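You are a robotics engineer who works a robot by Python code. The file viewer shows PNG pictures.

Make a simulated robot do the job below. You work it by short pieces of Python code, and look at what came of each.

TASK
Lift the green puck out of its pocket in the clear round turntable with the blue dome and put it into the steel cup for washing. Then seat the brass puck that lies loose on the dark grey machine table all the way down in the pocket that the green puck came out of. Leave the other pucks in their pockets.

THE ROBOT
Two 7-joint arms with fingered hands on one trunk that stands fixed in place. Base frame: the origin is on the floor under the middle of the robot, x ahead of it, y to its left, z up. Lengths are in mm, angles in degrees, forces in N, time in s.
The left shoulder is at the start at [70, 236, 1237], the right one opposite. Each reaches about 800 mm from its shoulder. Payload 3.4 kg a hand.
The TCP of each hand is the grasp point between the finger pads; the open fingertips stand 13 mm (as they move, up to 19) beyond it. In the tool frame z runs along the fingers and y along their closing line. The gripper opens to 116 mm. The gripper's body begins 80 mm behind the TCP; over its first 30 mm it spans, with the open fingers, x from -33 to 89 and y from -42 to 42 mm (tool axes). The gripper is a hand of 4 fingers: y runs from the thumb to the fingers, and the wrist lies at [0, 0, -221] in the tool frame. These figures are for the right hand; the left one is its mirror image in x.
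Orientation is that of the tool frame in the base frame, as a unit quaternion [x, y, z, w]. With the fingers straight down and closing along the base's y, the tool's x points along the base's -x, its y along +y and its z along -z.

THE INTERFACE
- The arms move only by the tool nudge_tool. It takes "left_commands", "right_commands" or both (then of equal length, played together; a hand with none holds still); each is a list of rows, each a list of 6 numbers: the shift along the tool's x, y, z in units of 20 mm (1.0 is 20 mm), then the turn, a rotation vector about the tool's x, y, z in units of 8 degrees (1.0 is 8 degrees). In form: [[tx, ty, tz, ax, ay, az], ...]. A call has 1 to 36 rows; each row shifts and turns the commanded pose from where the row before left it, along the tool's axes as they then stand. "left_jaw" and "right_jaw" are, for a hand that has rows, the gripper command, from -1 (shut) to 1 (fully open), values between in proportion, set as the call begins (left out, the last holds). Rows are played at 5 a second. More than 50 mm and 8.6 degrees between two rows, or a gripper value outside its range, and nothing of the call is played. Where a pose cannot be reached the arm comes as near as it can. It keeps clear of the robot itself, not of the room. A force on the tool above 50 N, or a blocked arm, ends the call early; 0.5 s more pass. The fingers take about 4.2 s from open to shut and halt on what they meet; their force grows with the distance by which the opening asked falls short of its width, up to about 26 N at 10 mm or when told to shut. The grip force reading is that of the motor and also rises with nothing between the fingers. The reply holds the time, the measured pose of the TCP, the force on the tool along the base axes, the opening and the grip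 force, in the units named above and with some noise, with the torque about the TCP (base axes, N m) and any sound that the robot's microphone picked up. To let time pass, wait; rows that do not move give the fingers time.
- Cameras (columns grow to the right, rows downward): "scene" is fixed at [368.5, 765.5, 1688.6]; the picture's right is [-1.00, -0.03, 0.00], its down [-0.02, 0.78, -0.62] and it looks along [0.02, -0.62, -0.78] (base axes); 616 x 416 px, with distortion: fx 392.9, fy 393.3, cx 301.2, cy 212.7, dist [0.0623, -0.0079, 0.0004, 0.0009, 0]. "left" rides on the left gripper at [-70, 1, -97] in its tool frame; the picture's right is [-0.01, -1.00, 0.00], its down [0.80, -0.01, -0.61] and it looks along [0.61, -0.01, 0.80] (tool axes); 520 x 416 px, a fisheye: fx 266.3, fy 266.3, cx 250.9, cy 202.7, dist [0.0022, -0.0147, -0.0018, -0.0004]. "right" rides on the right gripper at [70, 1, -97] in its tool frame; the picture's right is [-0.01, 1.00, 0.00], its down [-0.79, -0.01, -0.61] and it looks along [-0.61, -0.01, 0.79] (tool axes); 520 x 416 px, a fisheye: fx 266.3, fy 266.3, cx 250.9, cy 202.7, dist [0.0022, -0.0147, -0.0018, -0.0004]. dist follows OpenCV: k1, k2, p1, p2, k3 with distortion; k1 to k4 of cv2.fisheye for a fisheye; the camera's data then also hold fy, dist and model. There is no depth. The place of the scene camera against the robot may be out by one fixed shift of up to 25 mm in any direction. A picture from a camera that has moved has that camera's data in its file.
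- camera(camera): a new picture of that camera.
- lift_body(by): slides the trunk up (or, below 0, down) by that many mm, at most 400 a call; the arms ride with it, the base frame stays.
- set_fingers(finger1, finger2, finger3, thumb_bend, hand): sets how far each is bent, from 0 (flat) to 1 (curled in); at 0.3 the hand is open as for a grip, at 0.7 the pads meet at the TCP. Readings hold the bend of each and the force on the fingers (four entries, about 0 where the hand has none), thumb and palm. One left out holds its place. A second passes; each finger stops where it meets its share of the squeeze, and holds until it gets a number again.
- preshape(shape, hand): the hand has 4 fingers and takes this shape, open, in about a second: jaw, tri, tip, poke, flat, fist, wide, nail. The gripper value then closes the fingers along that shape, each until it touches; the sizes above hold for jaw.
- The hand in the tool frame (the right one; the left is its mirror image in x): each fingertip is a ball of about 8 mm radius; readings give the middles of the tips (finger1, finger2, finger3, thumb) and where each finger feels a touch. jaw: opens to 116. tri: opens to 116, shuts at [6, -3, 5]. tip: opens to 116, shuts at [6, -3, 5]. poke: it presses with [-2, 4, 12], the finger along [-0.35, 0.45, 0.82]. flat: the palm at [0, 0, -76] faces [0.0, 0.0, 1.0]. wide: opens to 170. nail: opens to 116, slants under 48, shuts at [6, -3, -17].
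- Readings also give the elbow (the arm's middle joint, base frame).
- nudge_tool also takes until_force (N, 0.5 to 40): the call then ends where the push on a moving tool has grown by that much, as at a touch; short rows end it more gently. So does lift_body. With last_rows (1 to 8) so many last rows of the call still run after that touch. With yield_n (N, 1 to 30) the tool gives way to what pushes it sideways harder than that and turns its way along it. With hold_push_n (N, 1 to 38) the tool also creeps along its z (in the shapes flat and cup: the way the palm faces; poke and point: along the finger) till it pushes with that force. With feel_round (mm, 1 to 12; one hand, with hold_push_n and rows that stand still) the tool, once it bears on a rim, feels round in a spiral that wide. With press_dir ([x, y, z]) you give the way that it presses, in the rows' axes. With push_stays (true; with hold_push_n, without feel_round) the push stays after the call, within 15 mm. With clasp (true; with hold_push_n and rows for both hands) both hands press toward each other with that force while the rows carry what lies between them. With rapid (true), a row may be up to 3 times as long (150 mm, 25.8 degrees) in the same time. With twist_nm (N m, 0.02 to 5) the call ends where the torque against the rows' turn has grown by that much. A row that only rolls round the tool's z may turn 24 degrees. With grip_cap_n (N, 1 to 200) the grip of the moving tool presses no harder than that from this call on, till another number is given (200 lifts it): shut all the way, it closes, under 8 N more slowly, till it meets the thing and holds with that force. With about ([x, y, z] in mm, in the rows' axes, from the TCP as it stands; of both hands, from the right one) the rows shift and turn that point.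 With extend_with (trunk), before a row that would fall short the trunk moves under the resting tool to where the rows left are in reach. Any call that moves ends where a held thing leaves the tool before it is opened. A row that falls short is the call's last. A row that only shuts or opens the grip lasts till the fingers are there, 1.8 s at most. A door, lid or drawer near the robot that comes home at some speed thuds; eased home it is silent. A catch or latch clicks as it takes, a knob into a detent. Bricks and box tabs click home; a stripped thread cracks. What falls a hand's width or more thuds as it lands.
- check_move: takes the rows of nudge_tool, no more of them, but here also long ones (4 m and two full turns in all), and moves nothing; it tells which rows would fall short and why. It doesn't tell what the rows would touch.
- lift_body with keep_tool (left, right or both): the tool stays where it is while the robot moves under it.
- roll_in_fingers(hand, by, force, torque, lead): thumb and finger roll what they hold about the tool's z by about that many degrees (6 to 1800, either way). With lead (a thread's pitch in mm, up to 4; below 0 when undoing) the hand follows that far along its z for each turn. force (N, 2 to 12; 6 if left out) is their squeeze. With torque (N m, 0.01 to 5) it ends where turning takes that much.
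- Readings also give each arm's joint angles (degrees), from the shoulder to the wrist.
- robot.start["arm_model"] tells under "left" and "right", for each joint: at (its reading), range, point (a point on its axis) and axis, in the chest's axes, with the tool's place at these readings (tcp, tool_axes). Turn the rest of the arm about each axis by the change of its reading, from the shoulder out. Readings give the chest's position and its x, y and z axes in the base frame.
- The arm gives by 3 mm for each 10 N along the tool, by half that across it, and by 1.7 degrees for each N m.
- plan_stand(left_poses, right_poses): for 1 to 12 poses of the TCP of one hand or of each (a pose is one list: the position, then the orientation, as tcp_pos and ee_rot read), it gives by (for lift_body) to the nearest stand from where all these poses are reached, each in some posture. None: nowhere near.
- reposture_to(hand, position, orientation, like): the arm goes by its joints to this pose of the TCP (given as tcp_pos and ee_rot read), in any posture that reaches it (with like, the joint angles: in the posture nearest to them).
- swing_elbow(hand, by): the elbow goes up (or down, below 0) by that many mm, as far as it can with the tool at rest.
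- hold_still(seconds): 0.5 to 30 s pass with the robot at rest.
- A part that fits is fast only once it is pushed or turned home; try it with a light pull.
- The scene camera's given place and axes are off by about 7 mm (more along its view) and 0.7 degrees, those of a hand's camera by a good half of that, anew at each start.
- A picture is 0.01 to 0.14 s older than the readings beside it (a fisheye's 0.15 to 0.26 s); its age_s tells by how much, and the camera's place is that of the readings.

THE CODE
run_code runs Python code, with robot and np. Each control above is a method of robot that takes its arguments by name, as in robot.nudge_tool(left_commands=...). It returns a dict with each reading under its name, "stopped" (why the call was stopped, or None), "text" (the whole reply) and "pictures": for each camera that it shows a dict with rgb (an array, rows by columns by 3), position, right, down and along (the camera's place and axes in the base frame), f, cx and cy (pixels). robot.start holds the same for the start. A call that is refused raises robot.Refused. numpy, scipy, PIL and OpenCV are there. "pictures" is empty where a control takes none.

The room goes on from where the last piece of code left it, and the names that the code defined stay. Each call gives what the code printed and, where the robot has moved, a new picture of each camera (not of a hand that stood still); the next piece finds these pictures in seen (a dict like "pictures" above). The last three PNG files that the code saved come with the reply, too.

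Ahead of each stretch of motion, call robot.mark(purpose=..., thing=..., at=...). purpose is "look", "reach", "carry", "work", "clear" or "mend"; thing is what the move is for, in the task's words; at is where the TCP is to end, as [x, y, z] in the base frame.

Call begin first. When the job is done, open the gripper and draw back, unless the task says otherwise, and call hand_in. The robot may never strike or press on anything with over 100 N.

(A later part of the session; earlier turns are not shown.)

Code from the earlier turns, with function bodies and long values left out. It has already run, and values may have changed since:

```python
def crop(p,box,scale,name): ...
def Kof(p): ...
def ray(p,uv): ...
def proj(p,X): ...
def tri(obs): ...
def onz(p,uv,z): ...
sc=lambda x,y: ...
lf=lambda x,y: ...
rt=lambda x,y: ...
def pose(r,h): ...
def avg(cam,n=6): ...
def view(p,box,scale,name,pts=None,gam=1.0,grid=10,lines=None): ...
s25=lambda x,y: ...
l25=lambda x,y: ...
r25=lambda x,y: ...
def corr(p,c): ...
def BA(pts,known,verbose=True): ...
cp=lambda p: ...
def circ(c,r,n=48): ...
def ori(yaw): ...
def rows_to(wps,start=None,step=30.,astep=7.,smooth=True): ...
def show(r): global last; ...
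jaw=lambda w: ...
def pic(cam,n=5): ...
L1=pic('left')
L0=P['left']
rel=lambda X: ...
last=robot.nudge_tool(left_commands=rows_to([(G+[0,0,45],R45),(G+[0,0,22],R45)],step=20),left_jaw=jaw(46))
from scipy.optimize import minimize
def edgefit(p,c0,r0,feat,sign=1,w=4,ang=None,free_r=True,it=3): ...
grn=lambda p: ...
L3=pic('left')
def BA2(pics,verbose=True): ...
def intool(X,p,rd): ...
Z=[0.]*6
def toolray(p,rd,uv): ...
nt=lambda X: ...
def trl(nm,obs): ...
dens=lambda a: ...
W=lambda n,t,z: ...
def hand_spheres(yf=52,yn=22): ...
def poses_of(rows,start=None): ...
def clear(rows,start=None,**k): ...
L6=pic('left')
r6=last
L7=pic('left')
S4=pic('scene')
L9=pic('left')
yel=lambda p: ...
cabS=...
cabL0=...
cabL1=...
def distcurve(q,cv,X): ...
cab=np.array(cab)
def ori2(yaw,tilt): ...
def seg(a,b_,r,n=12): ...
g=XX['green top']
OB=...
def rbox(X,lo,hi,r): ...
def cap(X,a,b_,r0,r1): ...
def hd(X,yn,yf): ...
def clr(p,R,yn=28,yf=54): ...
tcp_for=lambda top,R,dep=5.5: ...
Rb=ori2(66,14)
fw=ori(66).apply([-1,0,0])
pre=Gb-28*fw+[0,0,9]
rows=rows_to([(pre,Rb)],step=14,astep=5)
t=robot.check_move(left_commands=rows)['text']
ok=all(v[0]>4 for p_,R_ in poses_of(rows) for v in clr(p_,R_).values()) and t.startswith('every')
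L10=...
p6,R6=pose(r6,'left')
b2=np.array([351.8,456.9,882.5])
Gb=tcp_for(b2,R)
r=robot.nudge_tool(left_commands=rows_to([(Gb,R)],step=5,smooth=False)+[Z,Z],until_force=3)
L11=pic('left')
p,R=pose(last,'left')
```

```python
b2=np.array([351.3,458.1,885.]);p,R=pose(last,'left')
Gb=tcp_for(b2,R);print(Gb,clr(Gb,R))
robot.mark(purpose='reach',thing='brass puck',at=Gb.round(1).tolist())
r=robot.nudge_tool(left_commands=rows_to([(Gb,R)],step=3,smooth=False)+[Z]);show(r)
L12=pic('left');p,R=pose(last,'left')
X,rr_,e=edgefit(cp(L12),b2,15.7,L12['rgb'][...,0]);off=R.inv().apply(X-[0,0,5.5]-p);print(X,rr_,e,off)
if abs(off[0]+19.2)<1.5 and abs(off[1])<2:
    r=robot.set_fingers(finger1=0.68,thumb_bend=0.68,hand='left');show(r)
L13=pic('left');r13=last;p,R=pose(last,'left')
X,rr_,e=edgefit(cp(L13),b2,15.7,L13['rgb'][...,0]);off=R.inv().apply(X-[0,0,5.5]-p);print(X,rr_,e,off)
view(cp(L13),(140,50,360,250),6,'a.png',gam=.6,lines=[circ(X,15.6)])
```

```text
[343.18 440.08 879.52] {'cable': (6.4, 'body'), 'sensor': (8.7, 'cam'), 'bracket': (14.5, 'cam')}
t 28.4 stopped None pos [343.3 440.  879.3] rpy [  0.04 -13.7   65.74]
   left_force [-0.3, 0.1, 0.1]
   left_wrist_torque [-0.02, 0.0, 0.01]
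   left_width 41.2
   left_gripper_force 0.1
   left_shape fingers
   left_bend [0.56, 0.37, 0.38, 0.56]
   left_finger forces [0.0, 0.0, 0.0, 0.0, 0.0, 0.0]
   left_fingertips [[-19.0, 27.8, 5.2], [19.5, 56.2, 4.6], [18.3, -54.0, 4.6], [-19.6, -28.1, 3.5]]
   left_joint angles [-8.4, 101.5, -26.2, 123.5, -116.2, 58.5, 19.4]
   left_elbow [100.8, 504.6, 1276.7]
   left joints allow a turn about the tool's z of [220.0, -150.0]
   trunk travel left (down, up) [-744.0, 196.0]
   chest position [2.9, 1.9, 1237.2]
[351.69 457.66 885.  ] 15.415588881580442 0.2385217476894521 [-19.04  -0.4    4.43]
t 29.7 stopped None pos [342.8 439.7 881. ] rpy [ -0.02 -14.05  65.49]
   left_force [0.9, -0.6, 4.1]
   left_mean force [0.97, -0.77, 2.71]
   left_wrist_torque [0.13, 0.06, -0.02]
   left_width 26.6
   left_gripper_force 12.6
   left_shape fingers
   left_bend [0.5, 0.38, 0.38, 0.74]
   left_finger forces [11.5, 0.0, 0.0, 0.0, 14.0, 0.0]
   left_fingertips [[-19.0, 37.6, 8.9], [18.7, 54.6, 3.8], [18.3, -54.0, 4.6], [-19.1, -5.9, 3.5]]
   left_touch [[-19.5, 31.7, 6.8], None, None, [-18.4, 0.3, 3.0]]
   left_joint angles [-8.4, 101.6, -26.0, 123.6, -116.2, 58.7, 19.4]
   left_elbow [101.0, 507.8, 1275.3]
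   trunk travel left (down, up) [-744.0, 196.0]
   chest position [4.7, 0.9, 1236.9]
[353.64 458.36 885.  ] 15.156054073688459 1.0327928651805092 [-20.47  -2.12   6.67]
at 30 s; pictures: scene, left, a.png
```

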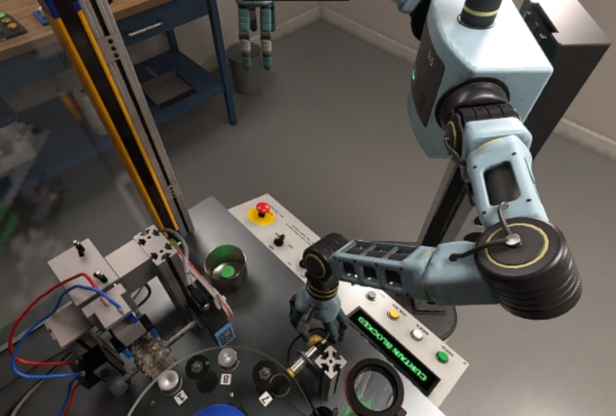

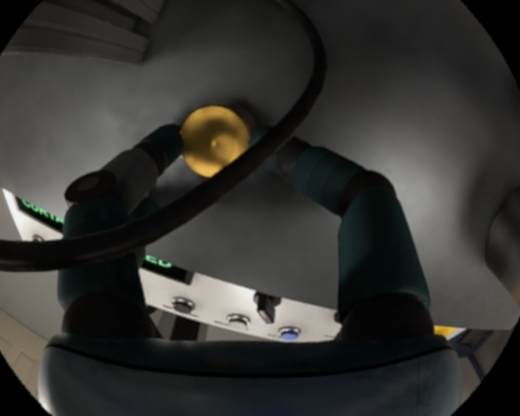

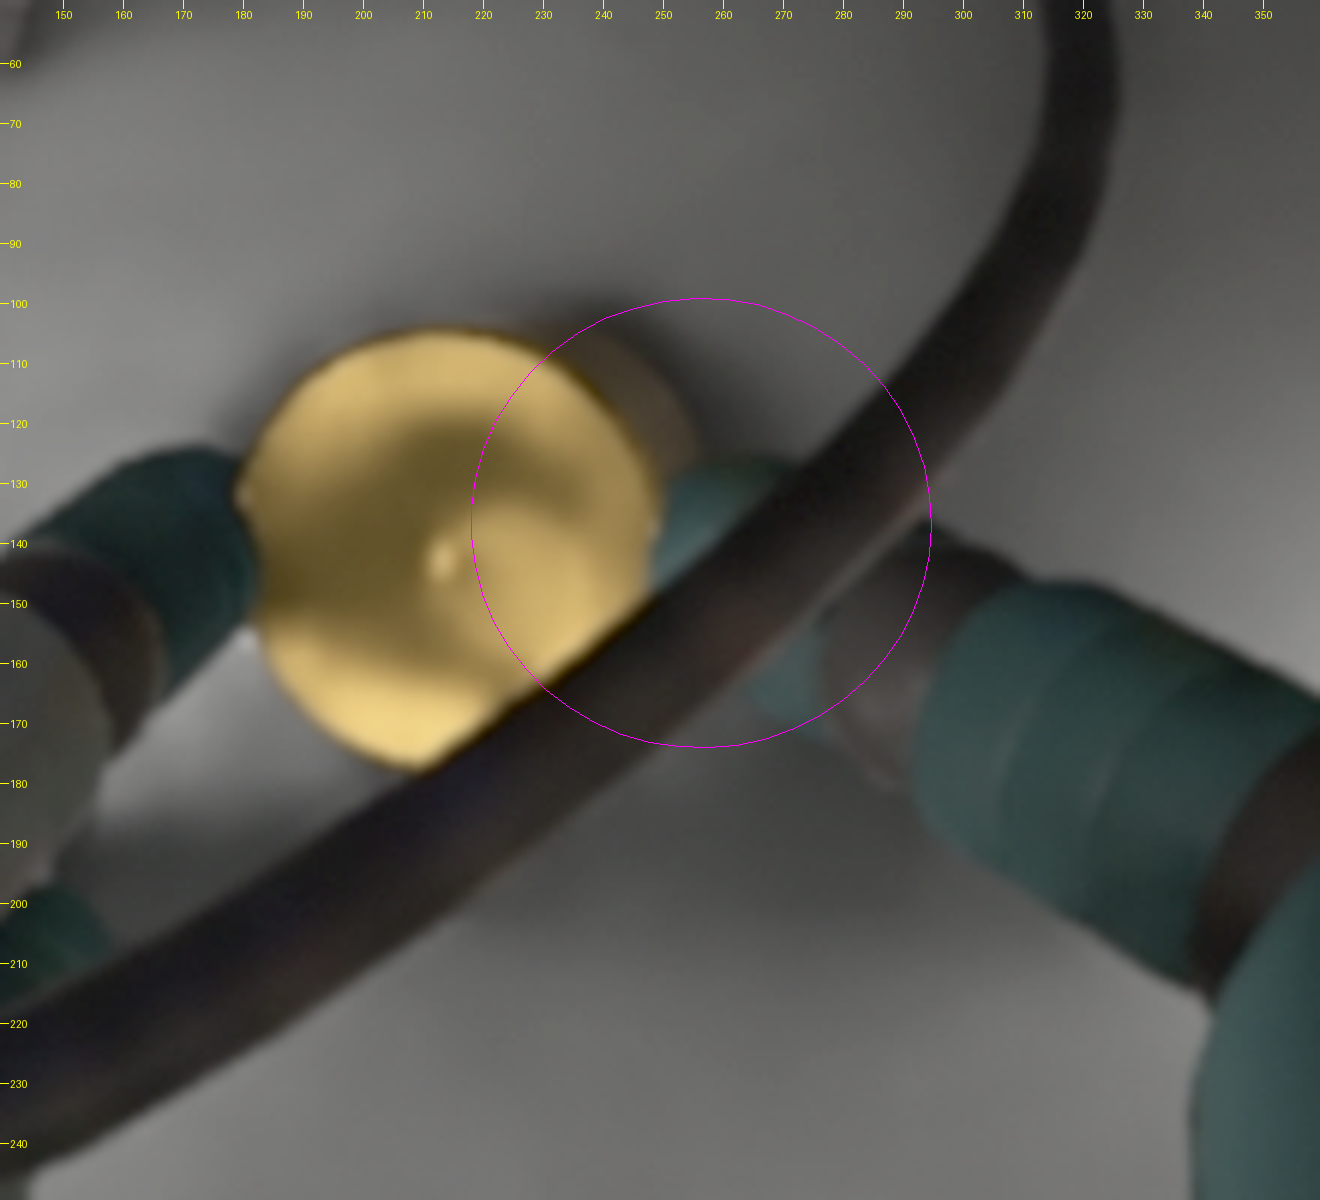

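```python
robot.mark(purpose='mend',thing='brass puck',at=Gb.round(1).tolist())
r=robot.nudge_tool(left_commands=[Z]*6,left_jaw=jaw(25));show(r)
L14=pic('left');r14=last;p,R=pose(last,'left')
view(cp(L14),(140,50,360,250),6,'a.png',gam=.6,lines=[circ(b2,15.6),circ(b2-[0,0,25],15.6)])
```

```text
t 31.5 stopped None pos [342.2 440.8 879.4] rpy [  0.02 -13.96  65.65]
   left_force [-0.2, -0.8, 0.3]
   left_mean force [0.27, -0.19, 0.62]
   left_wrist_torque [-0.01, -0.01, -0.01]
   left_width 23.5
   left_gripper_force 11.5
   left_shape tip
   left_bend [0.55, 0.73, 0.72, 0.64]
   left_finger forces [8.4, 0.1, 0.0, 0.1, 8.4, 0.1]
   left_fingertips [[-18.1, 30.2, 4.8], [18.4, 5.2, -1.3], [19.3, -6.7, -0.9], [-19.3, -12.7, 2.3]]
   left_touch [[-19.4, 25.5, 4.3], None, None, [-17.3, -7.2, 2.1]]
   left_joint angles [-8.4, 101.5, -26.2, 123.4, -116.2, 58.4, 19.4]
   left_elbow [99.0, 507.5, 1274.1]
   left joints allow a turn about the tool's z of [220.0, -150.0]
   trunk travel left (down, up) [-744.0, 196.0]
   chest position [2.5, 2.1, 1237.1]
at 31 s; pictures: scene, left, a.png
```

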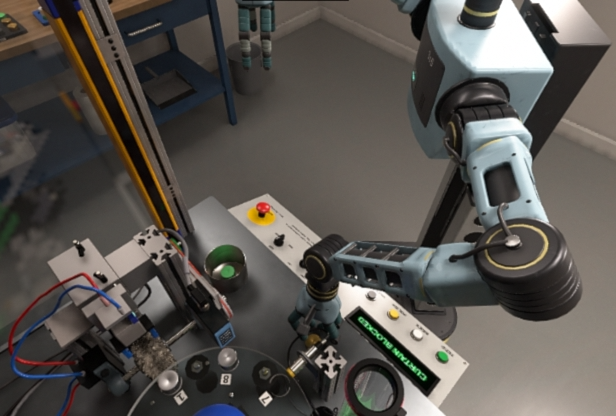

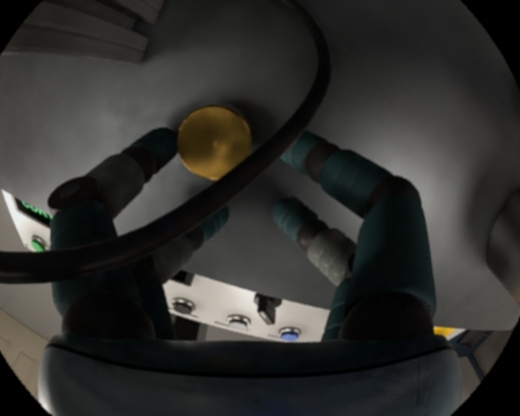

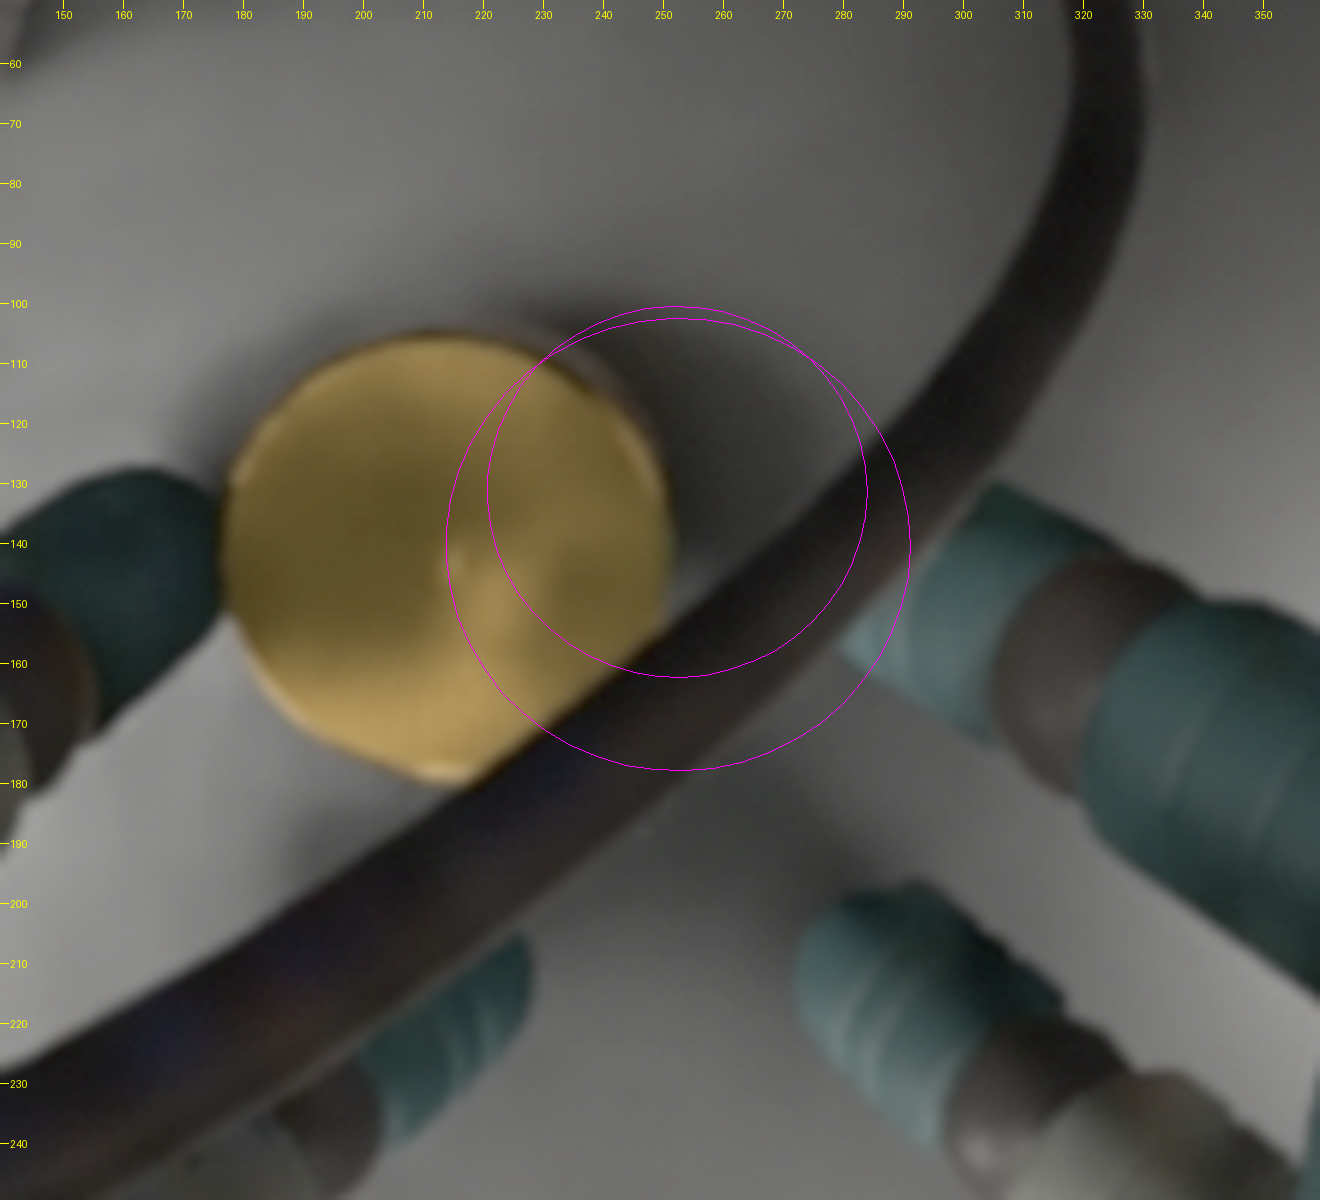

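```python
r=robot.hold_still(seconds=0.8);show(r)
L14=pic('left');r14=last;p,R=pose(last,'left')
view(cp(L14),(140,50,360,250),6,'a.png',gam=.6,lines=[circ(b2,15.6),circ(b2-[0,0,25],15.6)])
```

```text
t 32.3 stopped None pos [342.4 440.8 879.7] rpy [  0.02 -13.96  65.65]
   left_force [1.6, -0.1, 0.0]
   left_mean force [0.24, -0.24, 0.42]
   left_wrist_torque [0.02, -0.04, -0.02]
   left_width 18.9
   left_gripper_force 1.1
   left_shape tip
   left_bend [0.52, 0.67, 0.66, 0.67]
   left_finger forces [0.1, 0.0, 0.0, 0.0, 0.7, 0.0]
   left_fingertips [[-18.2, 35.6, 4.3], [19.9, 14.3, 2.7], [19.8, -15.3, 3.5], [-18.9, -11.7, 5.1]]
   left_touch [None, None, None, [-18.1, -3.4, 4.1]]
   left_joint angles [-8.4, 101.6, -26.2, 123.5, -116.2, 58.4, 19.5]
   left_elbow [99.0, 507.5, 1274.1]
   trunk travel left (down, up) [-744.0, 196.0]
   chest position [2.6, 2.0, 1237.1]
at 32 s; pictures: scene, left, a.png
```

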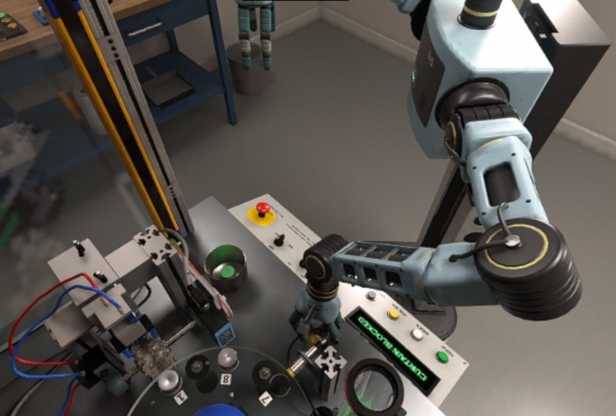

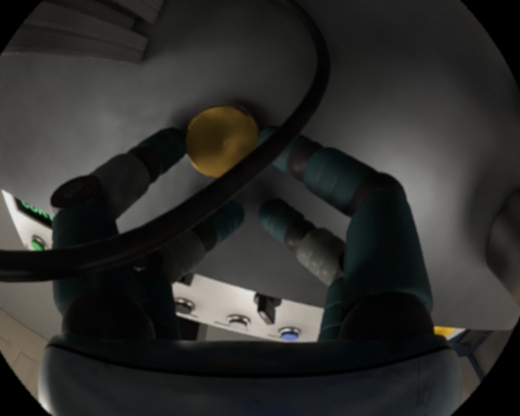

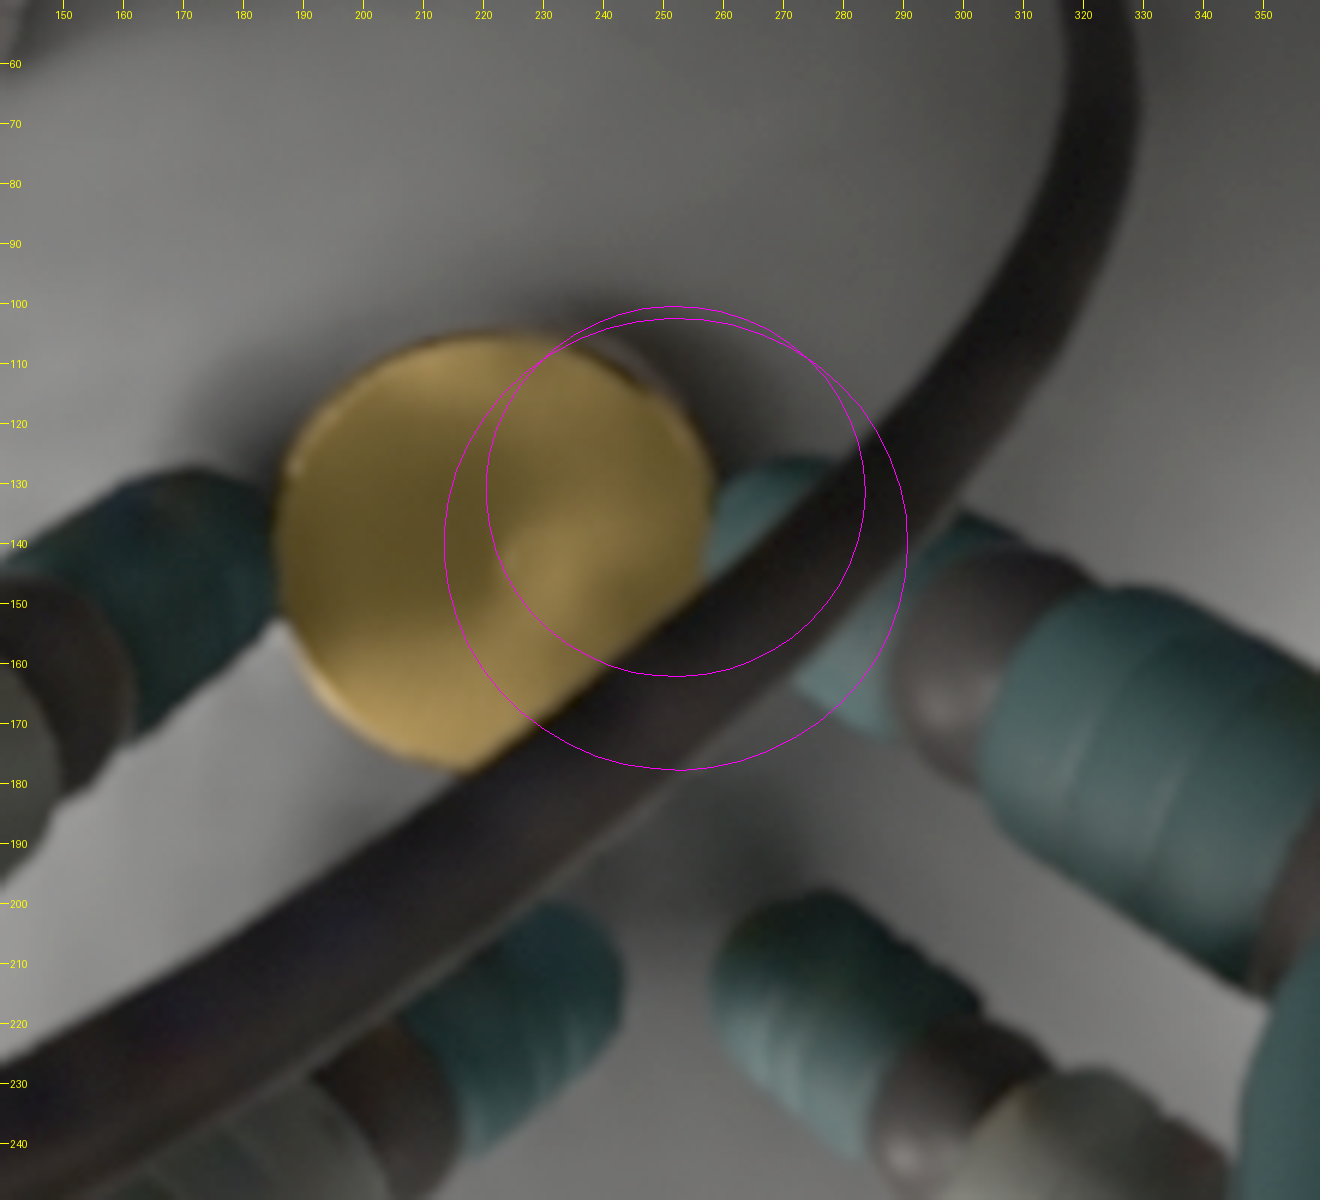

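```python
X,rr_,e=edgefit(cp(L14),onz(cp(L14),(222,141),885),15.5,L14['rgb'][...,0]);print(X,rr_,e,R.inv().apply(X-[0,0,5.5]-p),nt(X));b3=X
# refine the cable with the close views
obsC=[(L9,[(0,68),(25,55),(50,38.5),(75,19),(100,0)]),(L10,[(0,51),(60,54),(130,52),(190,42),(250,26),(290,12),(312,0)]),(L14,[(0,267),(50,268),(100,258),(140,241),(200,206),(250,168),(300,122),(318,90),(322,60),(312,25),(285,0)])]
ext=lambda a:dens(np.array(a,float))
cab2=[]
for X0,u in zip(cab,cabS):
    def f(X):
        r=list((proj(cp(S4),X)[0]-u)/.7)+[distcurve(cp(L0),cabL0,X)/1,distcurve(cp(L1),cabL1,X)/1]
        for q,cv in obsC:
            uv=proj(cp(q),X)[0]
            if uv[0]>0 and uv[1]>0: r.append(np.linalg.norm(ext(cv)-uv,axis=1).min()/6)
        return np.sum(np.square(r))
    s=minimize(f,X0,method='Nelder-Mead',options={'initial_simplex':np.vstack([X0,X0+np.eye(3)])});cab2.append(s.x);print(s.x-X0,s.fun,R.inv().apply(s.x-p))
cab2=np.array(cab2)
OB['cable']=np.vstack([seg(cab2[i],cab2[i+1],2,5) for i in range(len(cab2)-1)])
print('now',clr(p,R))
for tilt in [14,16,17.5]:
    for yaw in [45,50,55,60,66]:
        R_=ori2(yaw,tilt);print(tilt,yaw,clr(tcp_for(b3,R_),R_,yf=28))
```

```text
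[339.51 462.64 885.  ] 15.068140413678426 0.3389832493740661 [-18.11  11.64   4.71] [ -30.49 -250.87  885.  ]
[ 0.27 -0.99  0.77] 1.7534045719692477 [-57.35  38.42 -88.85]
[0.48 0.24 0.05] 0.5106297663814661 [-49.24  37.83 -89.09]
[-0.04 -0.36  0.23] 0.5193483619044326 [-40.37  27.8  -82.22]
[0.25 0.06 0.6 ] 2.9469963137960877 [-35.67  16.73 -72.43]
[0.51 0.66 0.84] 3.9159946681963245 [-36.37   2.07 -57.05]
[0.8  0.65 1.18] 2.9395624642679645 [-41.22 -11.18 -40.74]
[-0.11 -0.1  -0.08] 0.6124547612656471 [-48.32 -20.3  -25.32]
[-0.61 -0.32  0.49] 1.5436939296182766 [-56.5  -25.17  -9.45]
[ 0.44 -0.08  0.27] 0.6806750848559563 [-64.49 -24.84  11.31]
[ 0.12 -0.14  0.61] 0.21131166157619827 [-78.21 -16.2   19.52]
now {'cable': (5.7, 'body'), 'sensor': (8.1, 'cam'), 'bracket': (14.7, 'cam')}
14 45 {'cable': (1.4, 'body'), 'sensor': (10.4, 'cam'), 'bracket': (15.3, 'cam'), 'post': (20.0, 'f1')}
14 50 {'cable': (2.8, 'body'), 'sensor': (7.6, 'cam'), 'bracket': (15.5, 'cam')}
14 55 {'cable': (4.1, 'body'), 'sensor': (4.5, 'cam'), 'bracket': (16.1, 'cam')}
14 60 {'cable': (5.5, 'body'), 'sensor': (1.4, 'cam'), 'bracket': (16.2, 'cam')}
14 66 {'cable': (6.9, 'body'), 'sensor': (-1.8, 'cam'), 'bracket': (15.7, 'cam')}
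16 45 {'cable': (4.5, 'body'), 'sensor': (10.8, 'cam'), 'bracket': (19.1, 'cam'), 'post': (20.9, 'f1')}
16 50 {'cable': (5.9, 'body'), 'sensor': (8.3, 'cam'), 'bracket': (19.5, 'cam')}
16 55 {'cable': (7.3, 'body'), 'sensor': (5.6, 'cam'), 'bracket': (20.1, 'cam')}
16 60 {'cable': (8.5, 'body'), 'sensor': (3.0, 'cam'), 'bracket': (20.2, 'cam')}
16 66 {'cable': (9.8, 'body'), 'sensor': (0.0, 'cam'), 'bracket': (19.7, 'cam')}
17.5 45 {'cable': (6.9, 'body'), 'sensor': (11.2, 'cam'), 'post': (21.5, 'f1')}
17.5 50 {'cable': (8.2, 'body'), 'sensor': (8.8, 'cam')}
17.5 55 {'cable': (9.6, 'body'), 'sensor': (6.4, 'cam')}
17.5 60 {'cable': (10.8, 'body'), 'sensor': (4.0, 'cam')}
17.5 66 {'cable': (11.9, 'body'), 'sensor': (1.6, 'cam')}
at 32 s; pictures: none, as the robot has not moved
```

```python
Rb=ori2(52,14.5);Gb=tcp_for(b3,Rb,dep=5)
rows=[Z]+rows_to([(Gb,Rb)],step=2.5,astep=2.5,smooth=False)+[Z,Z]
for p_,R_ in poses_of(rows): print(p_,clr(p_,R_,yn=36,yf=36))
robot.mark(purpose='mend',thing='brass puck',at=Gb.round(1).tolist())
r=robot.nudge_tool(left_commands=rows,left_jaw=jaw(54));show(r)
L15=pic('left');r15=last;p,R=pose(last,'left')
X,rr_,e=edgefit(cp(L15),b3,15.5,L15['rgb'][...,0]);print(X,rr_,e,R.inv().apply(X-[0,0,5]-p),nt(X))
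view(cp(L15),(140,50,360,250),6,'a.png',gam=.6,lines=[circ(X,15.5)])
```

```text
[342.4 440.8 879.7] {'cable': (5.7, 'body'), 'sensor': (8.1, 'cam'), 'bracket': (14.7, 'cam')}
[340.25 441.7  879.71] {'cable': (5.2, 'body'), 'sensor': (7.8, 'cam'), 'bracket': (14.8, 'cam')}
[338.1  442.59 879.71] {'cable': (4.7, 'body'), 'sensor': (7.6, 'cam'), 'bracket': (15.0, 'cam')}
[335.95 443.49 879.72] {'cable': (4.4, 'body'), 'sensor': (7.4, 'cam'), 'bracket': (15.2, 'cam')}
[333.8  444.38 879.72] {'cable': (4.1, 'body'), 'sensor': (7.2, 'cam'), 'bracket': (15.5, 'cam')}
[331.65 445.28 879.73] {'cable': (4.0, 'body'), 'sensor': (7.1, 'cam'), 'bracket': (15.9, 'cam')}
[329.49 446.17 879.74] {'cable': (4.0, 'body'), 'sensor': (6.9, 'cam'), 'bracket': (16.3, 'cam')}
[327.34 447.07 879.74] {'cable': (4.1, 'body'), 'sensor': (6.7, 'cam'), 'bracket': (16.8, 'cam')}
[327.34 447.07 879.74] {'cable': (4.1, 'body'), 'sensor': (6.7, 'cam'), 'bracket': (16.8, 'cam')}
[327.34 447.07 879.74] {'cable': (4.1, 'body'), 'sensor': (6.7, 'cam'), 'bracket': (16.8, 'cam')}
t 35.0 stopped None pos [327.7 445.4 879.7] rpy [  0.04 -14.33  51.99]
   left_force [0.3, -0.2, 0.4]
   left_mean force [-0.22, -0.55, 0.02]
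   left_wrist_torque [-0.01, -0.02, -0.01]
   left_width 53.5
   left_gripper_force 0.1
   left_shape tip
   left_bend [0.51, 0.52, 0.52, 0.51]
   left_finger forces [0.0, 0.0, 0.1, 0.1, 0.0, 0.0]
   left_fingertips [[-18.9, 35.1, 4.9], [19.0, 35.4, 5.8], [18.8, -34.6, 4.6], [-18.9, -35.2, 4.2]]
   left_joint angles [-7.0, 110.4, -34.6, 126.8, -118.4, 45.8, 11.4]
   left_elbow [103.7, 500.8, 1313.6]
   left joints allow a turn about the tool's z of [230.0, -160.0]
   trunk travel left (down, up) [-744.0, 196.0]
   chest position [2.4, 2.0, 1237.1]
[340.37 462.74 885.  ] 15.321023667689778 0.17387876650253808 [-20.88   0.69   5.02] [ -29.81 -250.34  885.  ]
at 35 s; pictures: scene, left, a.png
```

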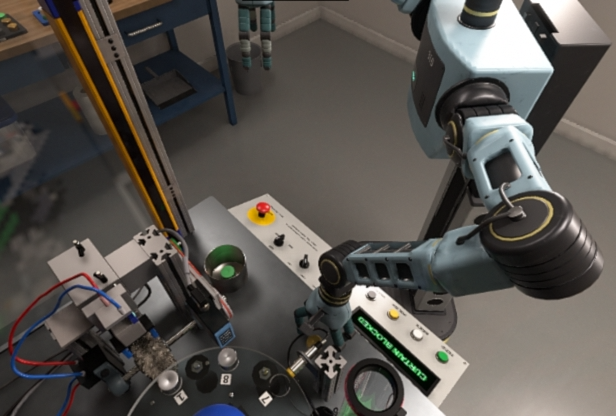

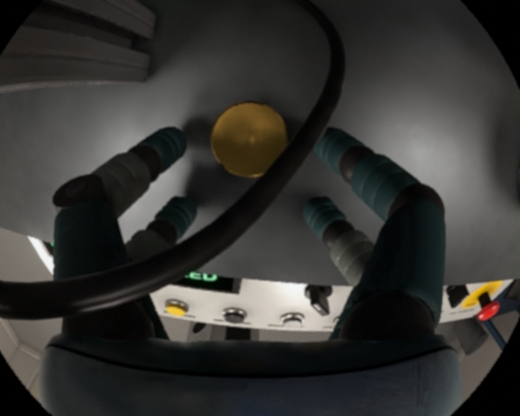

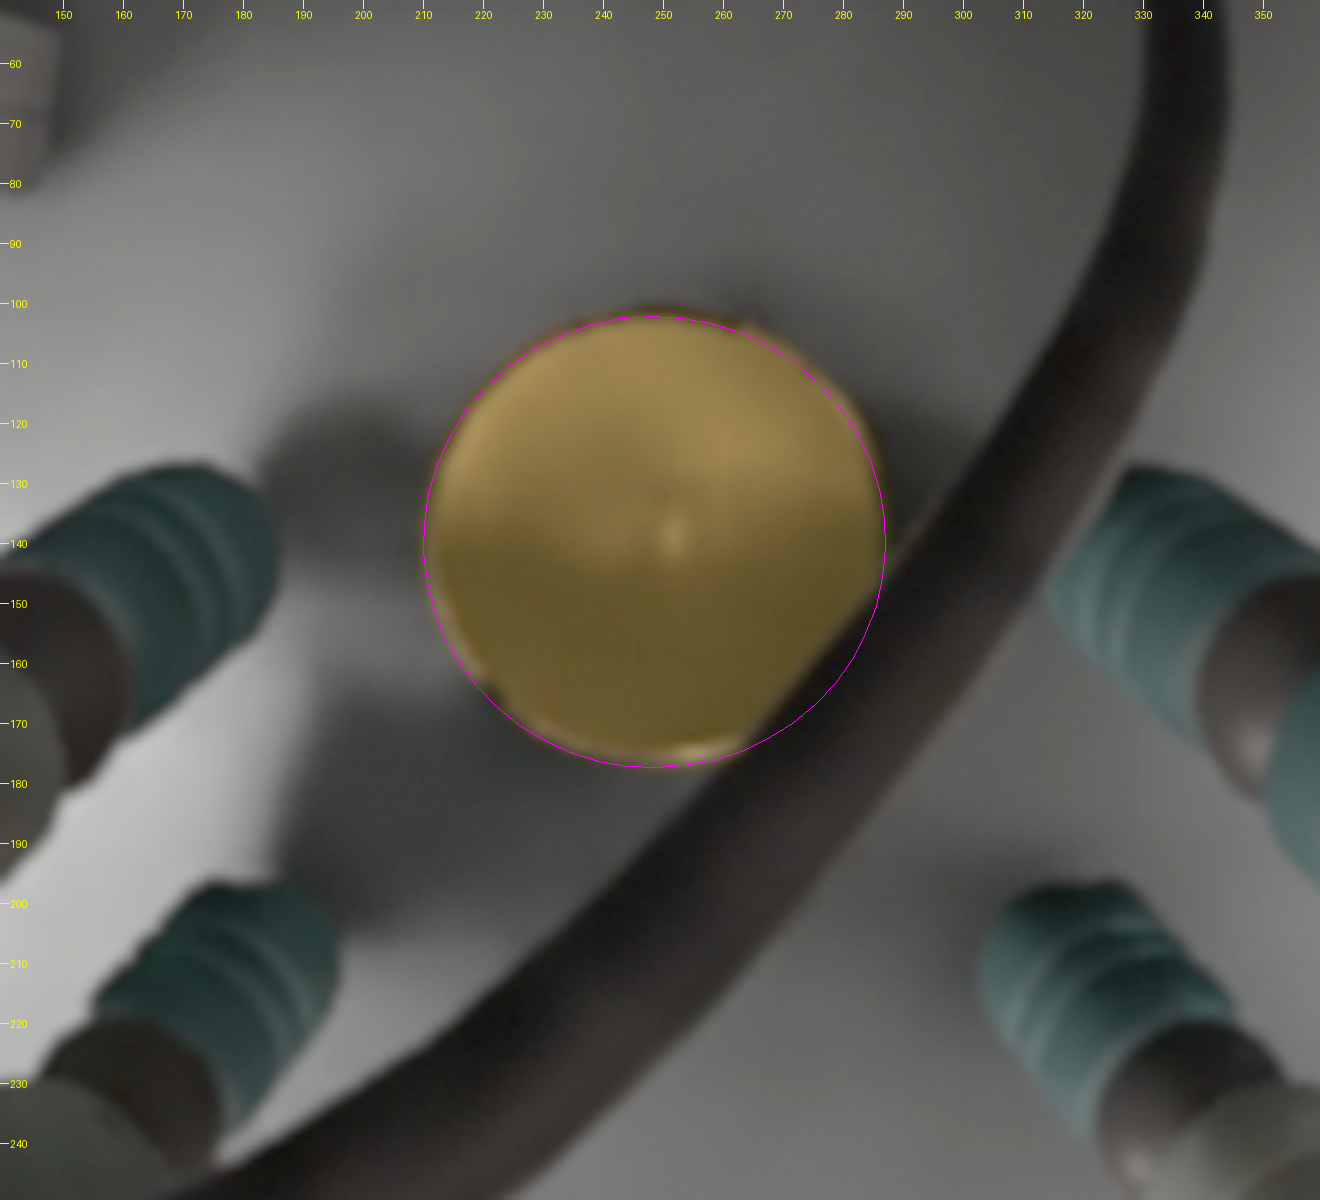

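```python
robot.mark(purpose='reach',thing='brass puck',at=[328.2,447.1,879.8])
r=robot.nudge_tool(left_commands=[[-1.6/20,0.6/20,0.3/20,0,0,0]]+[Z]*8,left_jaw=jaw(23));show(r)
L16=pic('left');r16=last;p,R=pose(last,'left')
X,rr_,e=edgefit(cp(L16),X,15.5,L16['rgb'][...,0]);print(X,rr_,e,R.inv().apply(X-[0,0,5]-p),nt(X))
view(cp(L16),(140,50,360,250),6,'a.png',gam=.6,lines=[circ(X,15.5)])
```

```text
t 36.9 stopped None pos [329.6 446.5 879.3] rpy [  0.13 -14.12  52.08]
   left_force [-0.3, -0.3, -0.5]
   left_mean force [-0.05, -0.32, 0.25]
   left_wrist_torque [0.02, -0.01, 0.0]
   left_width 27.3
   left_gripper_force 5.0
   left_shape tip
   left_bend [0.61, 0.66, 0.65, 0.6]
   left_finger forces [3.8, 0.0, 0.0, 0.0, 3.9, 0.0]
   left_fingertips [[-18.4, 22.1, 4.4], [19.3, 15.6, 2.8], [18.5, -15.7, 3.0], [-19.0, -21.6, 4.0]]
   left_touch [[-17.9, 15.7, 5.2], None, None, [-19.3, -16.7, 4.4]]
   left_joint angles [-7.0, 110.4, -34.6, 126.5, -118.2, 45.5, 10.9]
   left_elbow [103.7, 500.8, 1313.6]
   left joints allow a turn about the tool's z of [230.0, -160.0]
   trunk travel left (down, up) [-744.0, 196.0]
   chest position [2.5, 1.9, 1237.1]
[339.84 463.25 885.  ] 15.157967018765595 0.17186706877240265 [-19.09   2.21   4.09] [ -29.83 -251.07  885.  ]
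at 37 s; pictures: scene, left, a.png
```

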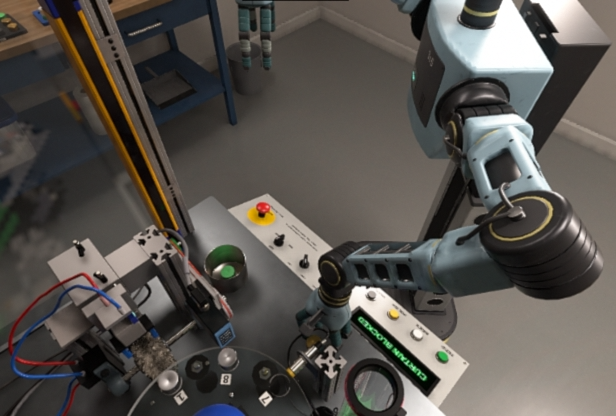

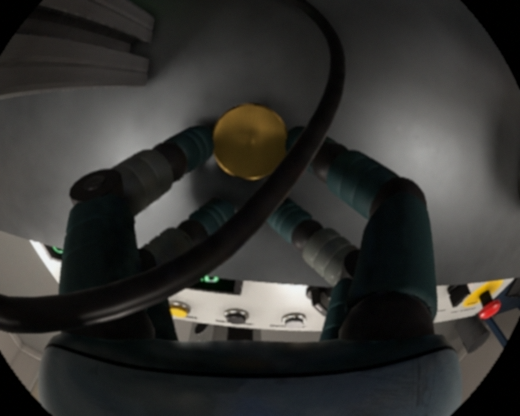

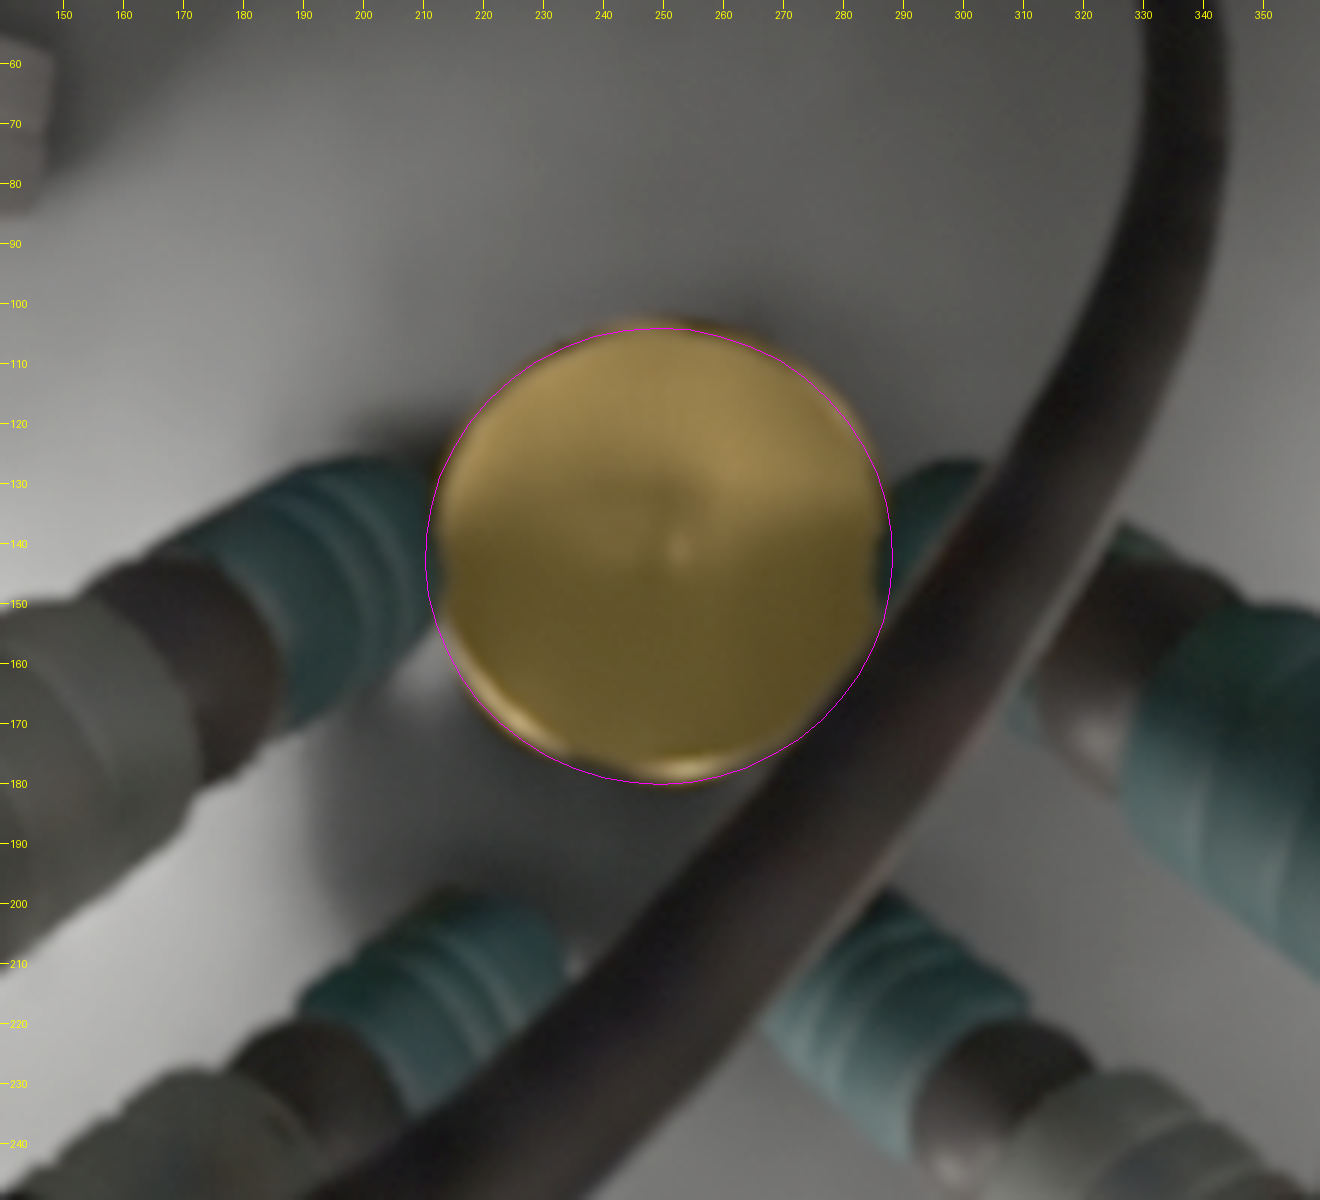

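```python
Rg=pose(last,'left')[1];p=pose(last,'left')[0]
for yaw in [33,35,37,39,41]:
    R_=ori2(yaw,14.2);print(yaw,[(yf,clr(tcp_for(g,R_,5),R_,yn=27,yf=yf)) for yf in (40,50,60,66)])
d=W(-68,-218,0)-W(-30,-251,0)
rows=[Z,Z]+rows_to([(p+d*.15+[0,0,4],Rg),(p+d+[0,0,14],Rg)],step=11)
print([clr(p_,R_,yn=22,yf=15) for p_,R_ in poses_of(rows)])
robot.mark(purpose='carry',thing='brass puck',at=(p+d+[0,0,14]).round(1).tolist())
r=robot.nudge_tool(left_commands=rows,left_jaw=jaw(19));show(r)
L17=pic('left');r17=last;p,R=pose(last,'left')
view(cp(L17),(140,50,360,250),6,'a.png',gam=.6)
```

```text
33 [(40, {'sensor': (16.9, 'f3'), 'bracket': (8.8, 'f3'), 'post': (10.4, 'f2'), 'disc': (1.3, 'f2')}), (50, {'sensor': (19.6, 'th'), 'bracket': (16.1, 'f3'), 'post': (10.9, 'f2'), 'disc': (2.3, 'f2')}), (60, {'sensor': (19.6, 'th'), 'post': (11.7, 'f2'), 'disc': (4.1, 'f2')}), (66, {'sensor': (19.6, 'th'), 'post': (12.2, 'f2'), 'disc': (5.3, 'f2'), 'block': (16.8, 'f2')})]
35 [(40, {'sensor': (18.5, 'f3'), 'bracket': (10.8, 'f3'), 'post': (8.5, 'f2'), 'disc': (2.5, 'f2')}), (50, {'sensor': (20.3, 'th'), 'bracket': (18.1, 'f3'), 'post': (8.9, 'f2'), 'disc': (3.9, 'f2')}), (60, {'sensor': (20.3, 'th'), 'post': (9.6, 'f2'), 'disc': (5.7, 'f2')}), (66, {'sensor': (20.3, 'th'), 'post': (10.1, 'f2'), 'disc': (6.6, 'th'), 'block': (19.2, 'f2')})]
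37 [(40, {'sensor': (20.0, 'f3'), 'bracket': (12.7, 'f3'), 'post': (6.7, 'f2'), 'disc': (3.7, 'f2')}), (50, {'sensor': (21.0, 'th'), 'bracket': (20.1, 'f3'), 'post': (7.0, 'f2'), 'disc': (5.3, 'f2')}), (60, {'sensor': (21.0, 'th'), 'post': (7.5, 'f2'), 'disc': (7.2, 'th')}), (66, {'sensor': (21.0, 'th'), 'post': (7.9, 'f2'), 'disc': (7.2, 'th'), 'block': (21.6, 'f2')})]
39 [(40, {'sensor': (21.3, 'f3'), 'bracket': (14.7, 'f3'), 'post': (4.7, 'f2'), 'disc': (4.9, 'f2')}), (50, {'sensor': (21.8, 'th'), 'post': (5.0, 'f2'), 'disc': (6.8, 'f2')}), (60, {'sensor': (21.8, 'th'), 'post': (5.4, 'f2'), 'disc': (7.8, 'th')}), (66, {'sensor': (21.8, 'th'), 'post': (5.8, 'f2'), 'disc': (7.8, 'th')})]
41 [(40, {'bracket': (16.6, 'f3'), 'post': (2.8, 'f2'), 'disc': (6.0, 'f2')}), (50, {'post': (3.2, 'f2'), 'disc': (8.1, 'f2')}), (60, {'post': (3.3, 'f2'), 'disc': (8.5, 'th')}), (66, {'post': (3.6, 'f2'), 'disc': (8.5, 'th')})]
[{'cable': (2.6, 'body'), 'sensor': (8.4, 'cam'), 'bracket': (15.1, 'cam')}, {'cable': (2.6, 'body'), 'sensor': (8.4, 'cam'), 'bracket': (15.1, 'cam')}, {'cable': (6.0, 'body'), 'sensor': (11.4, 'cam'), 'bracket': (18.7, 'cam')}, {'cable': (11.9, 'body'), 'sensor': (16.4, 'cam')}, {'cable': (19.4, 'f1')}, {}, {}, {}, {}]
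t 39.3 stopped None pos [327.  396.9 892.7] rpy [  0.13 -14.12  52.08]
   left_force [-0.5, -1.2, -1.0]
   left_wrist_torque [-0.03, 0.05, 0.0]
   left_width 23.0
   left_gripper_force 9.6
   left_shape tip
   left_bend [0.61, 0.72, 0.72, 0.61]
   left_finger forces [10.5, 0.0, 0.1, 0.0, 10.6, 0.0]
   left_fingertips [[-18.7, 21.0, 4.9], [19.6, 6.8, 0.0], [20.1, -7.5, -0.6], [-19.2, -21.4, 4.3]]
   left_touch [[-17.9, 16.0, 4.9], None, None, [-18.7, -15.5, 4.6]]
   left_joint angles [-7.2, 106.5, -28.8, 133.9, -121.2, 55.9, 17.4]
   left_elbow [104.1, 501.5, 1295.9]
   left joints allow a turn about the tool's z of [220.0, -160.0]
   trunk travel left (down, up) [-744.0, 196.0]
   chest position [2.6, 2.1, 1237.1]
at 39 s; pictures: scene, left, a.png
```

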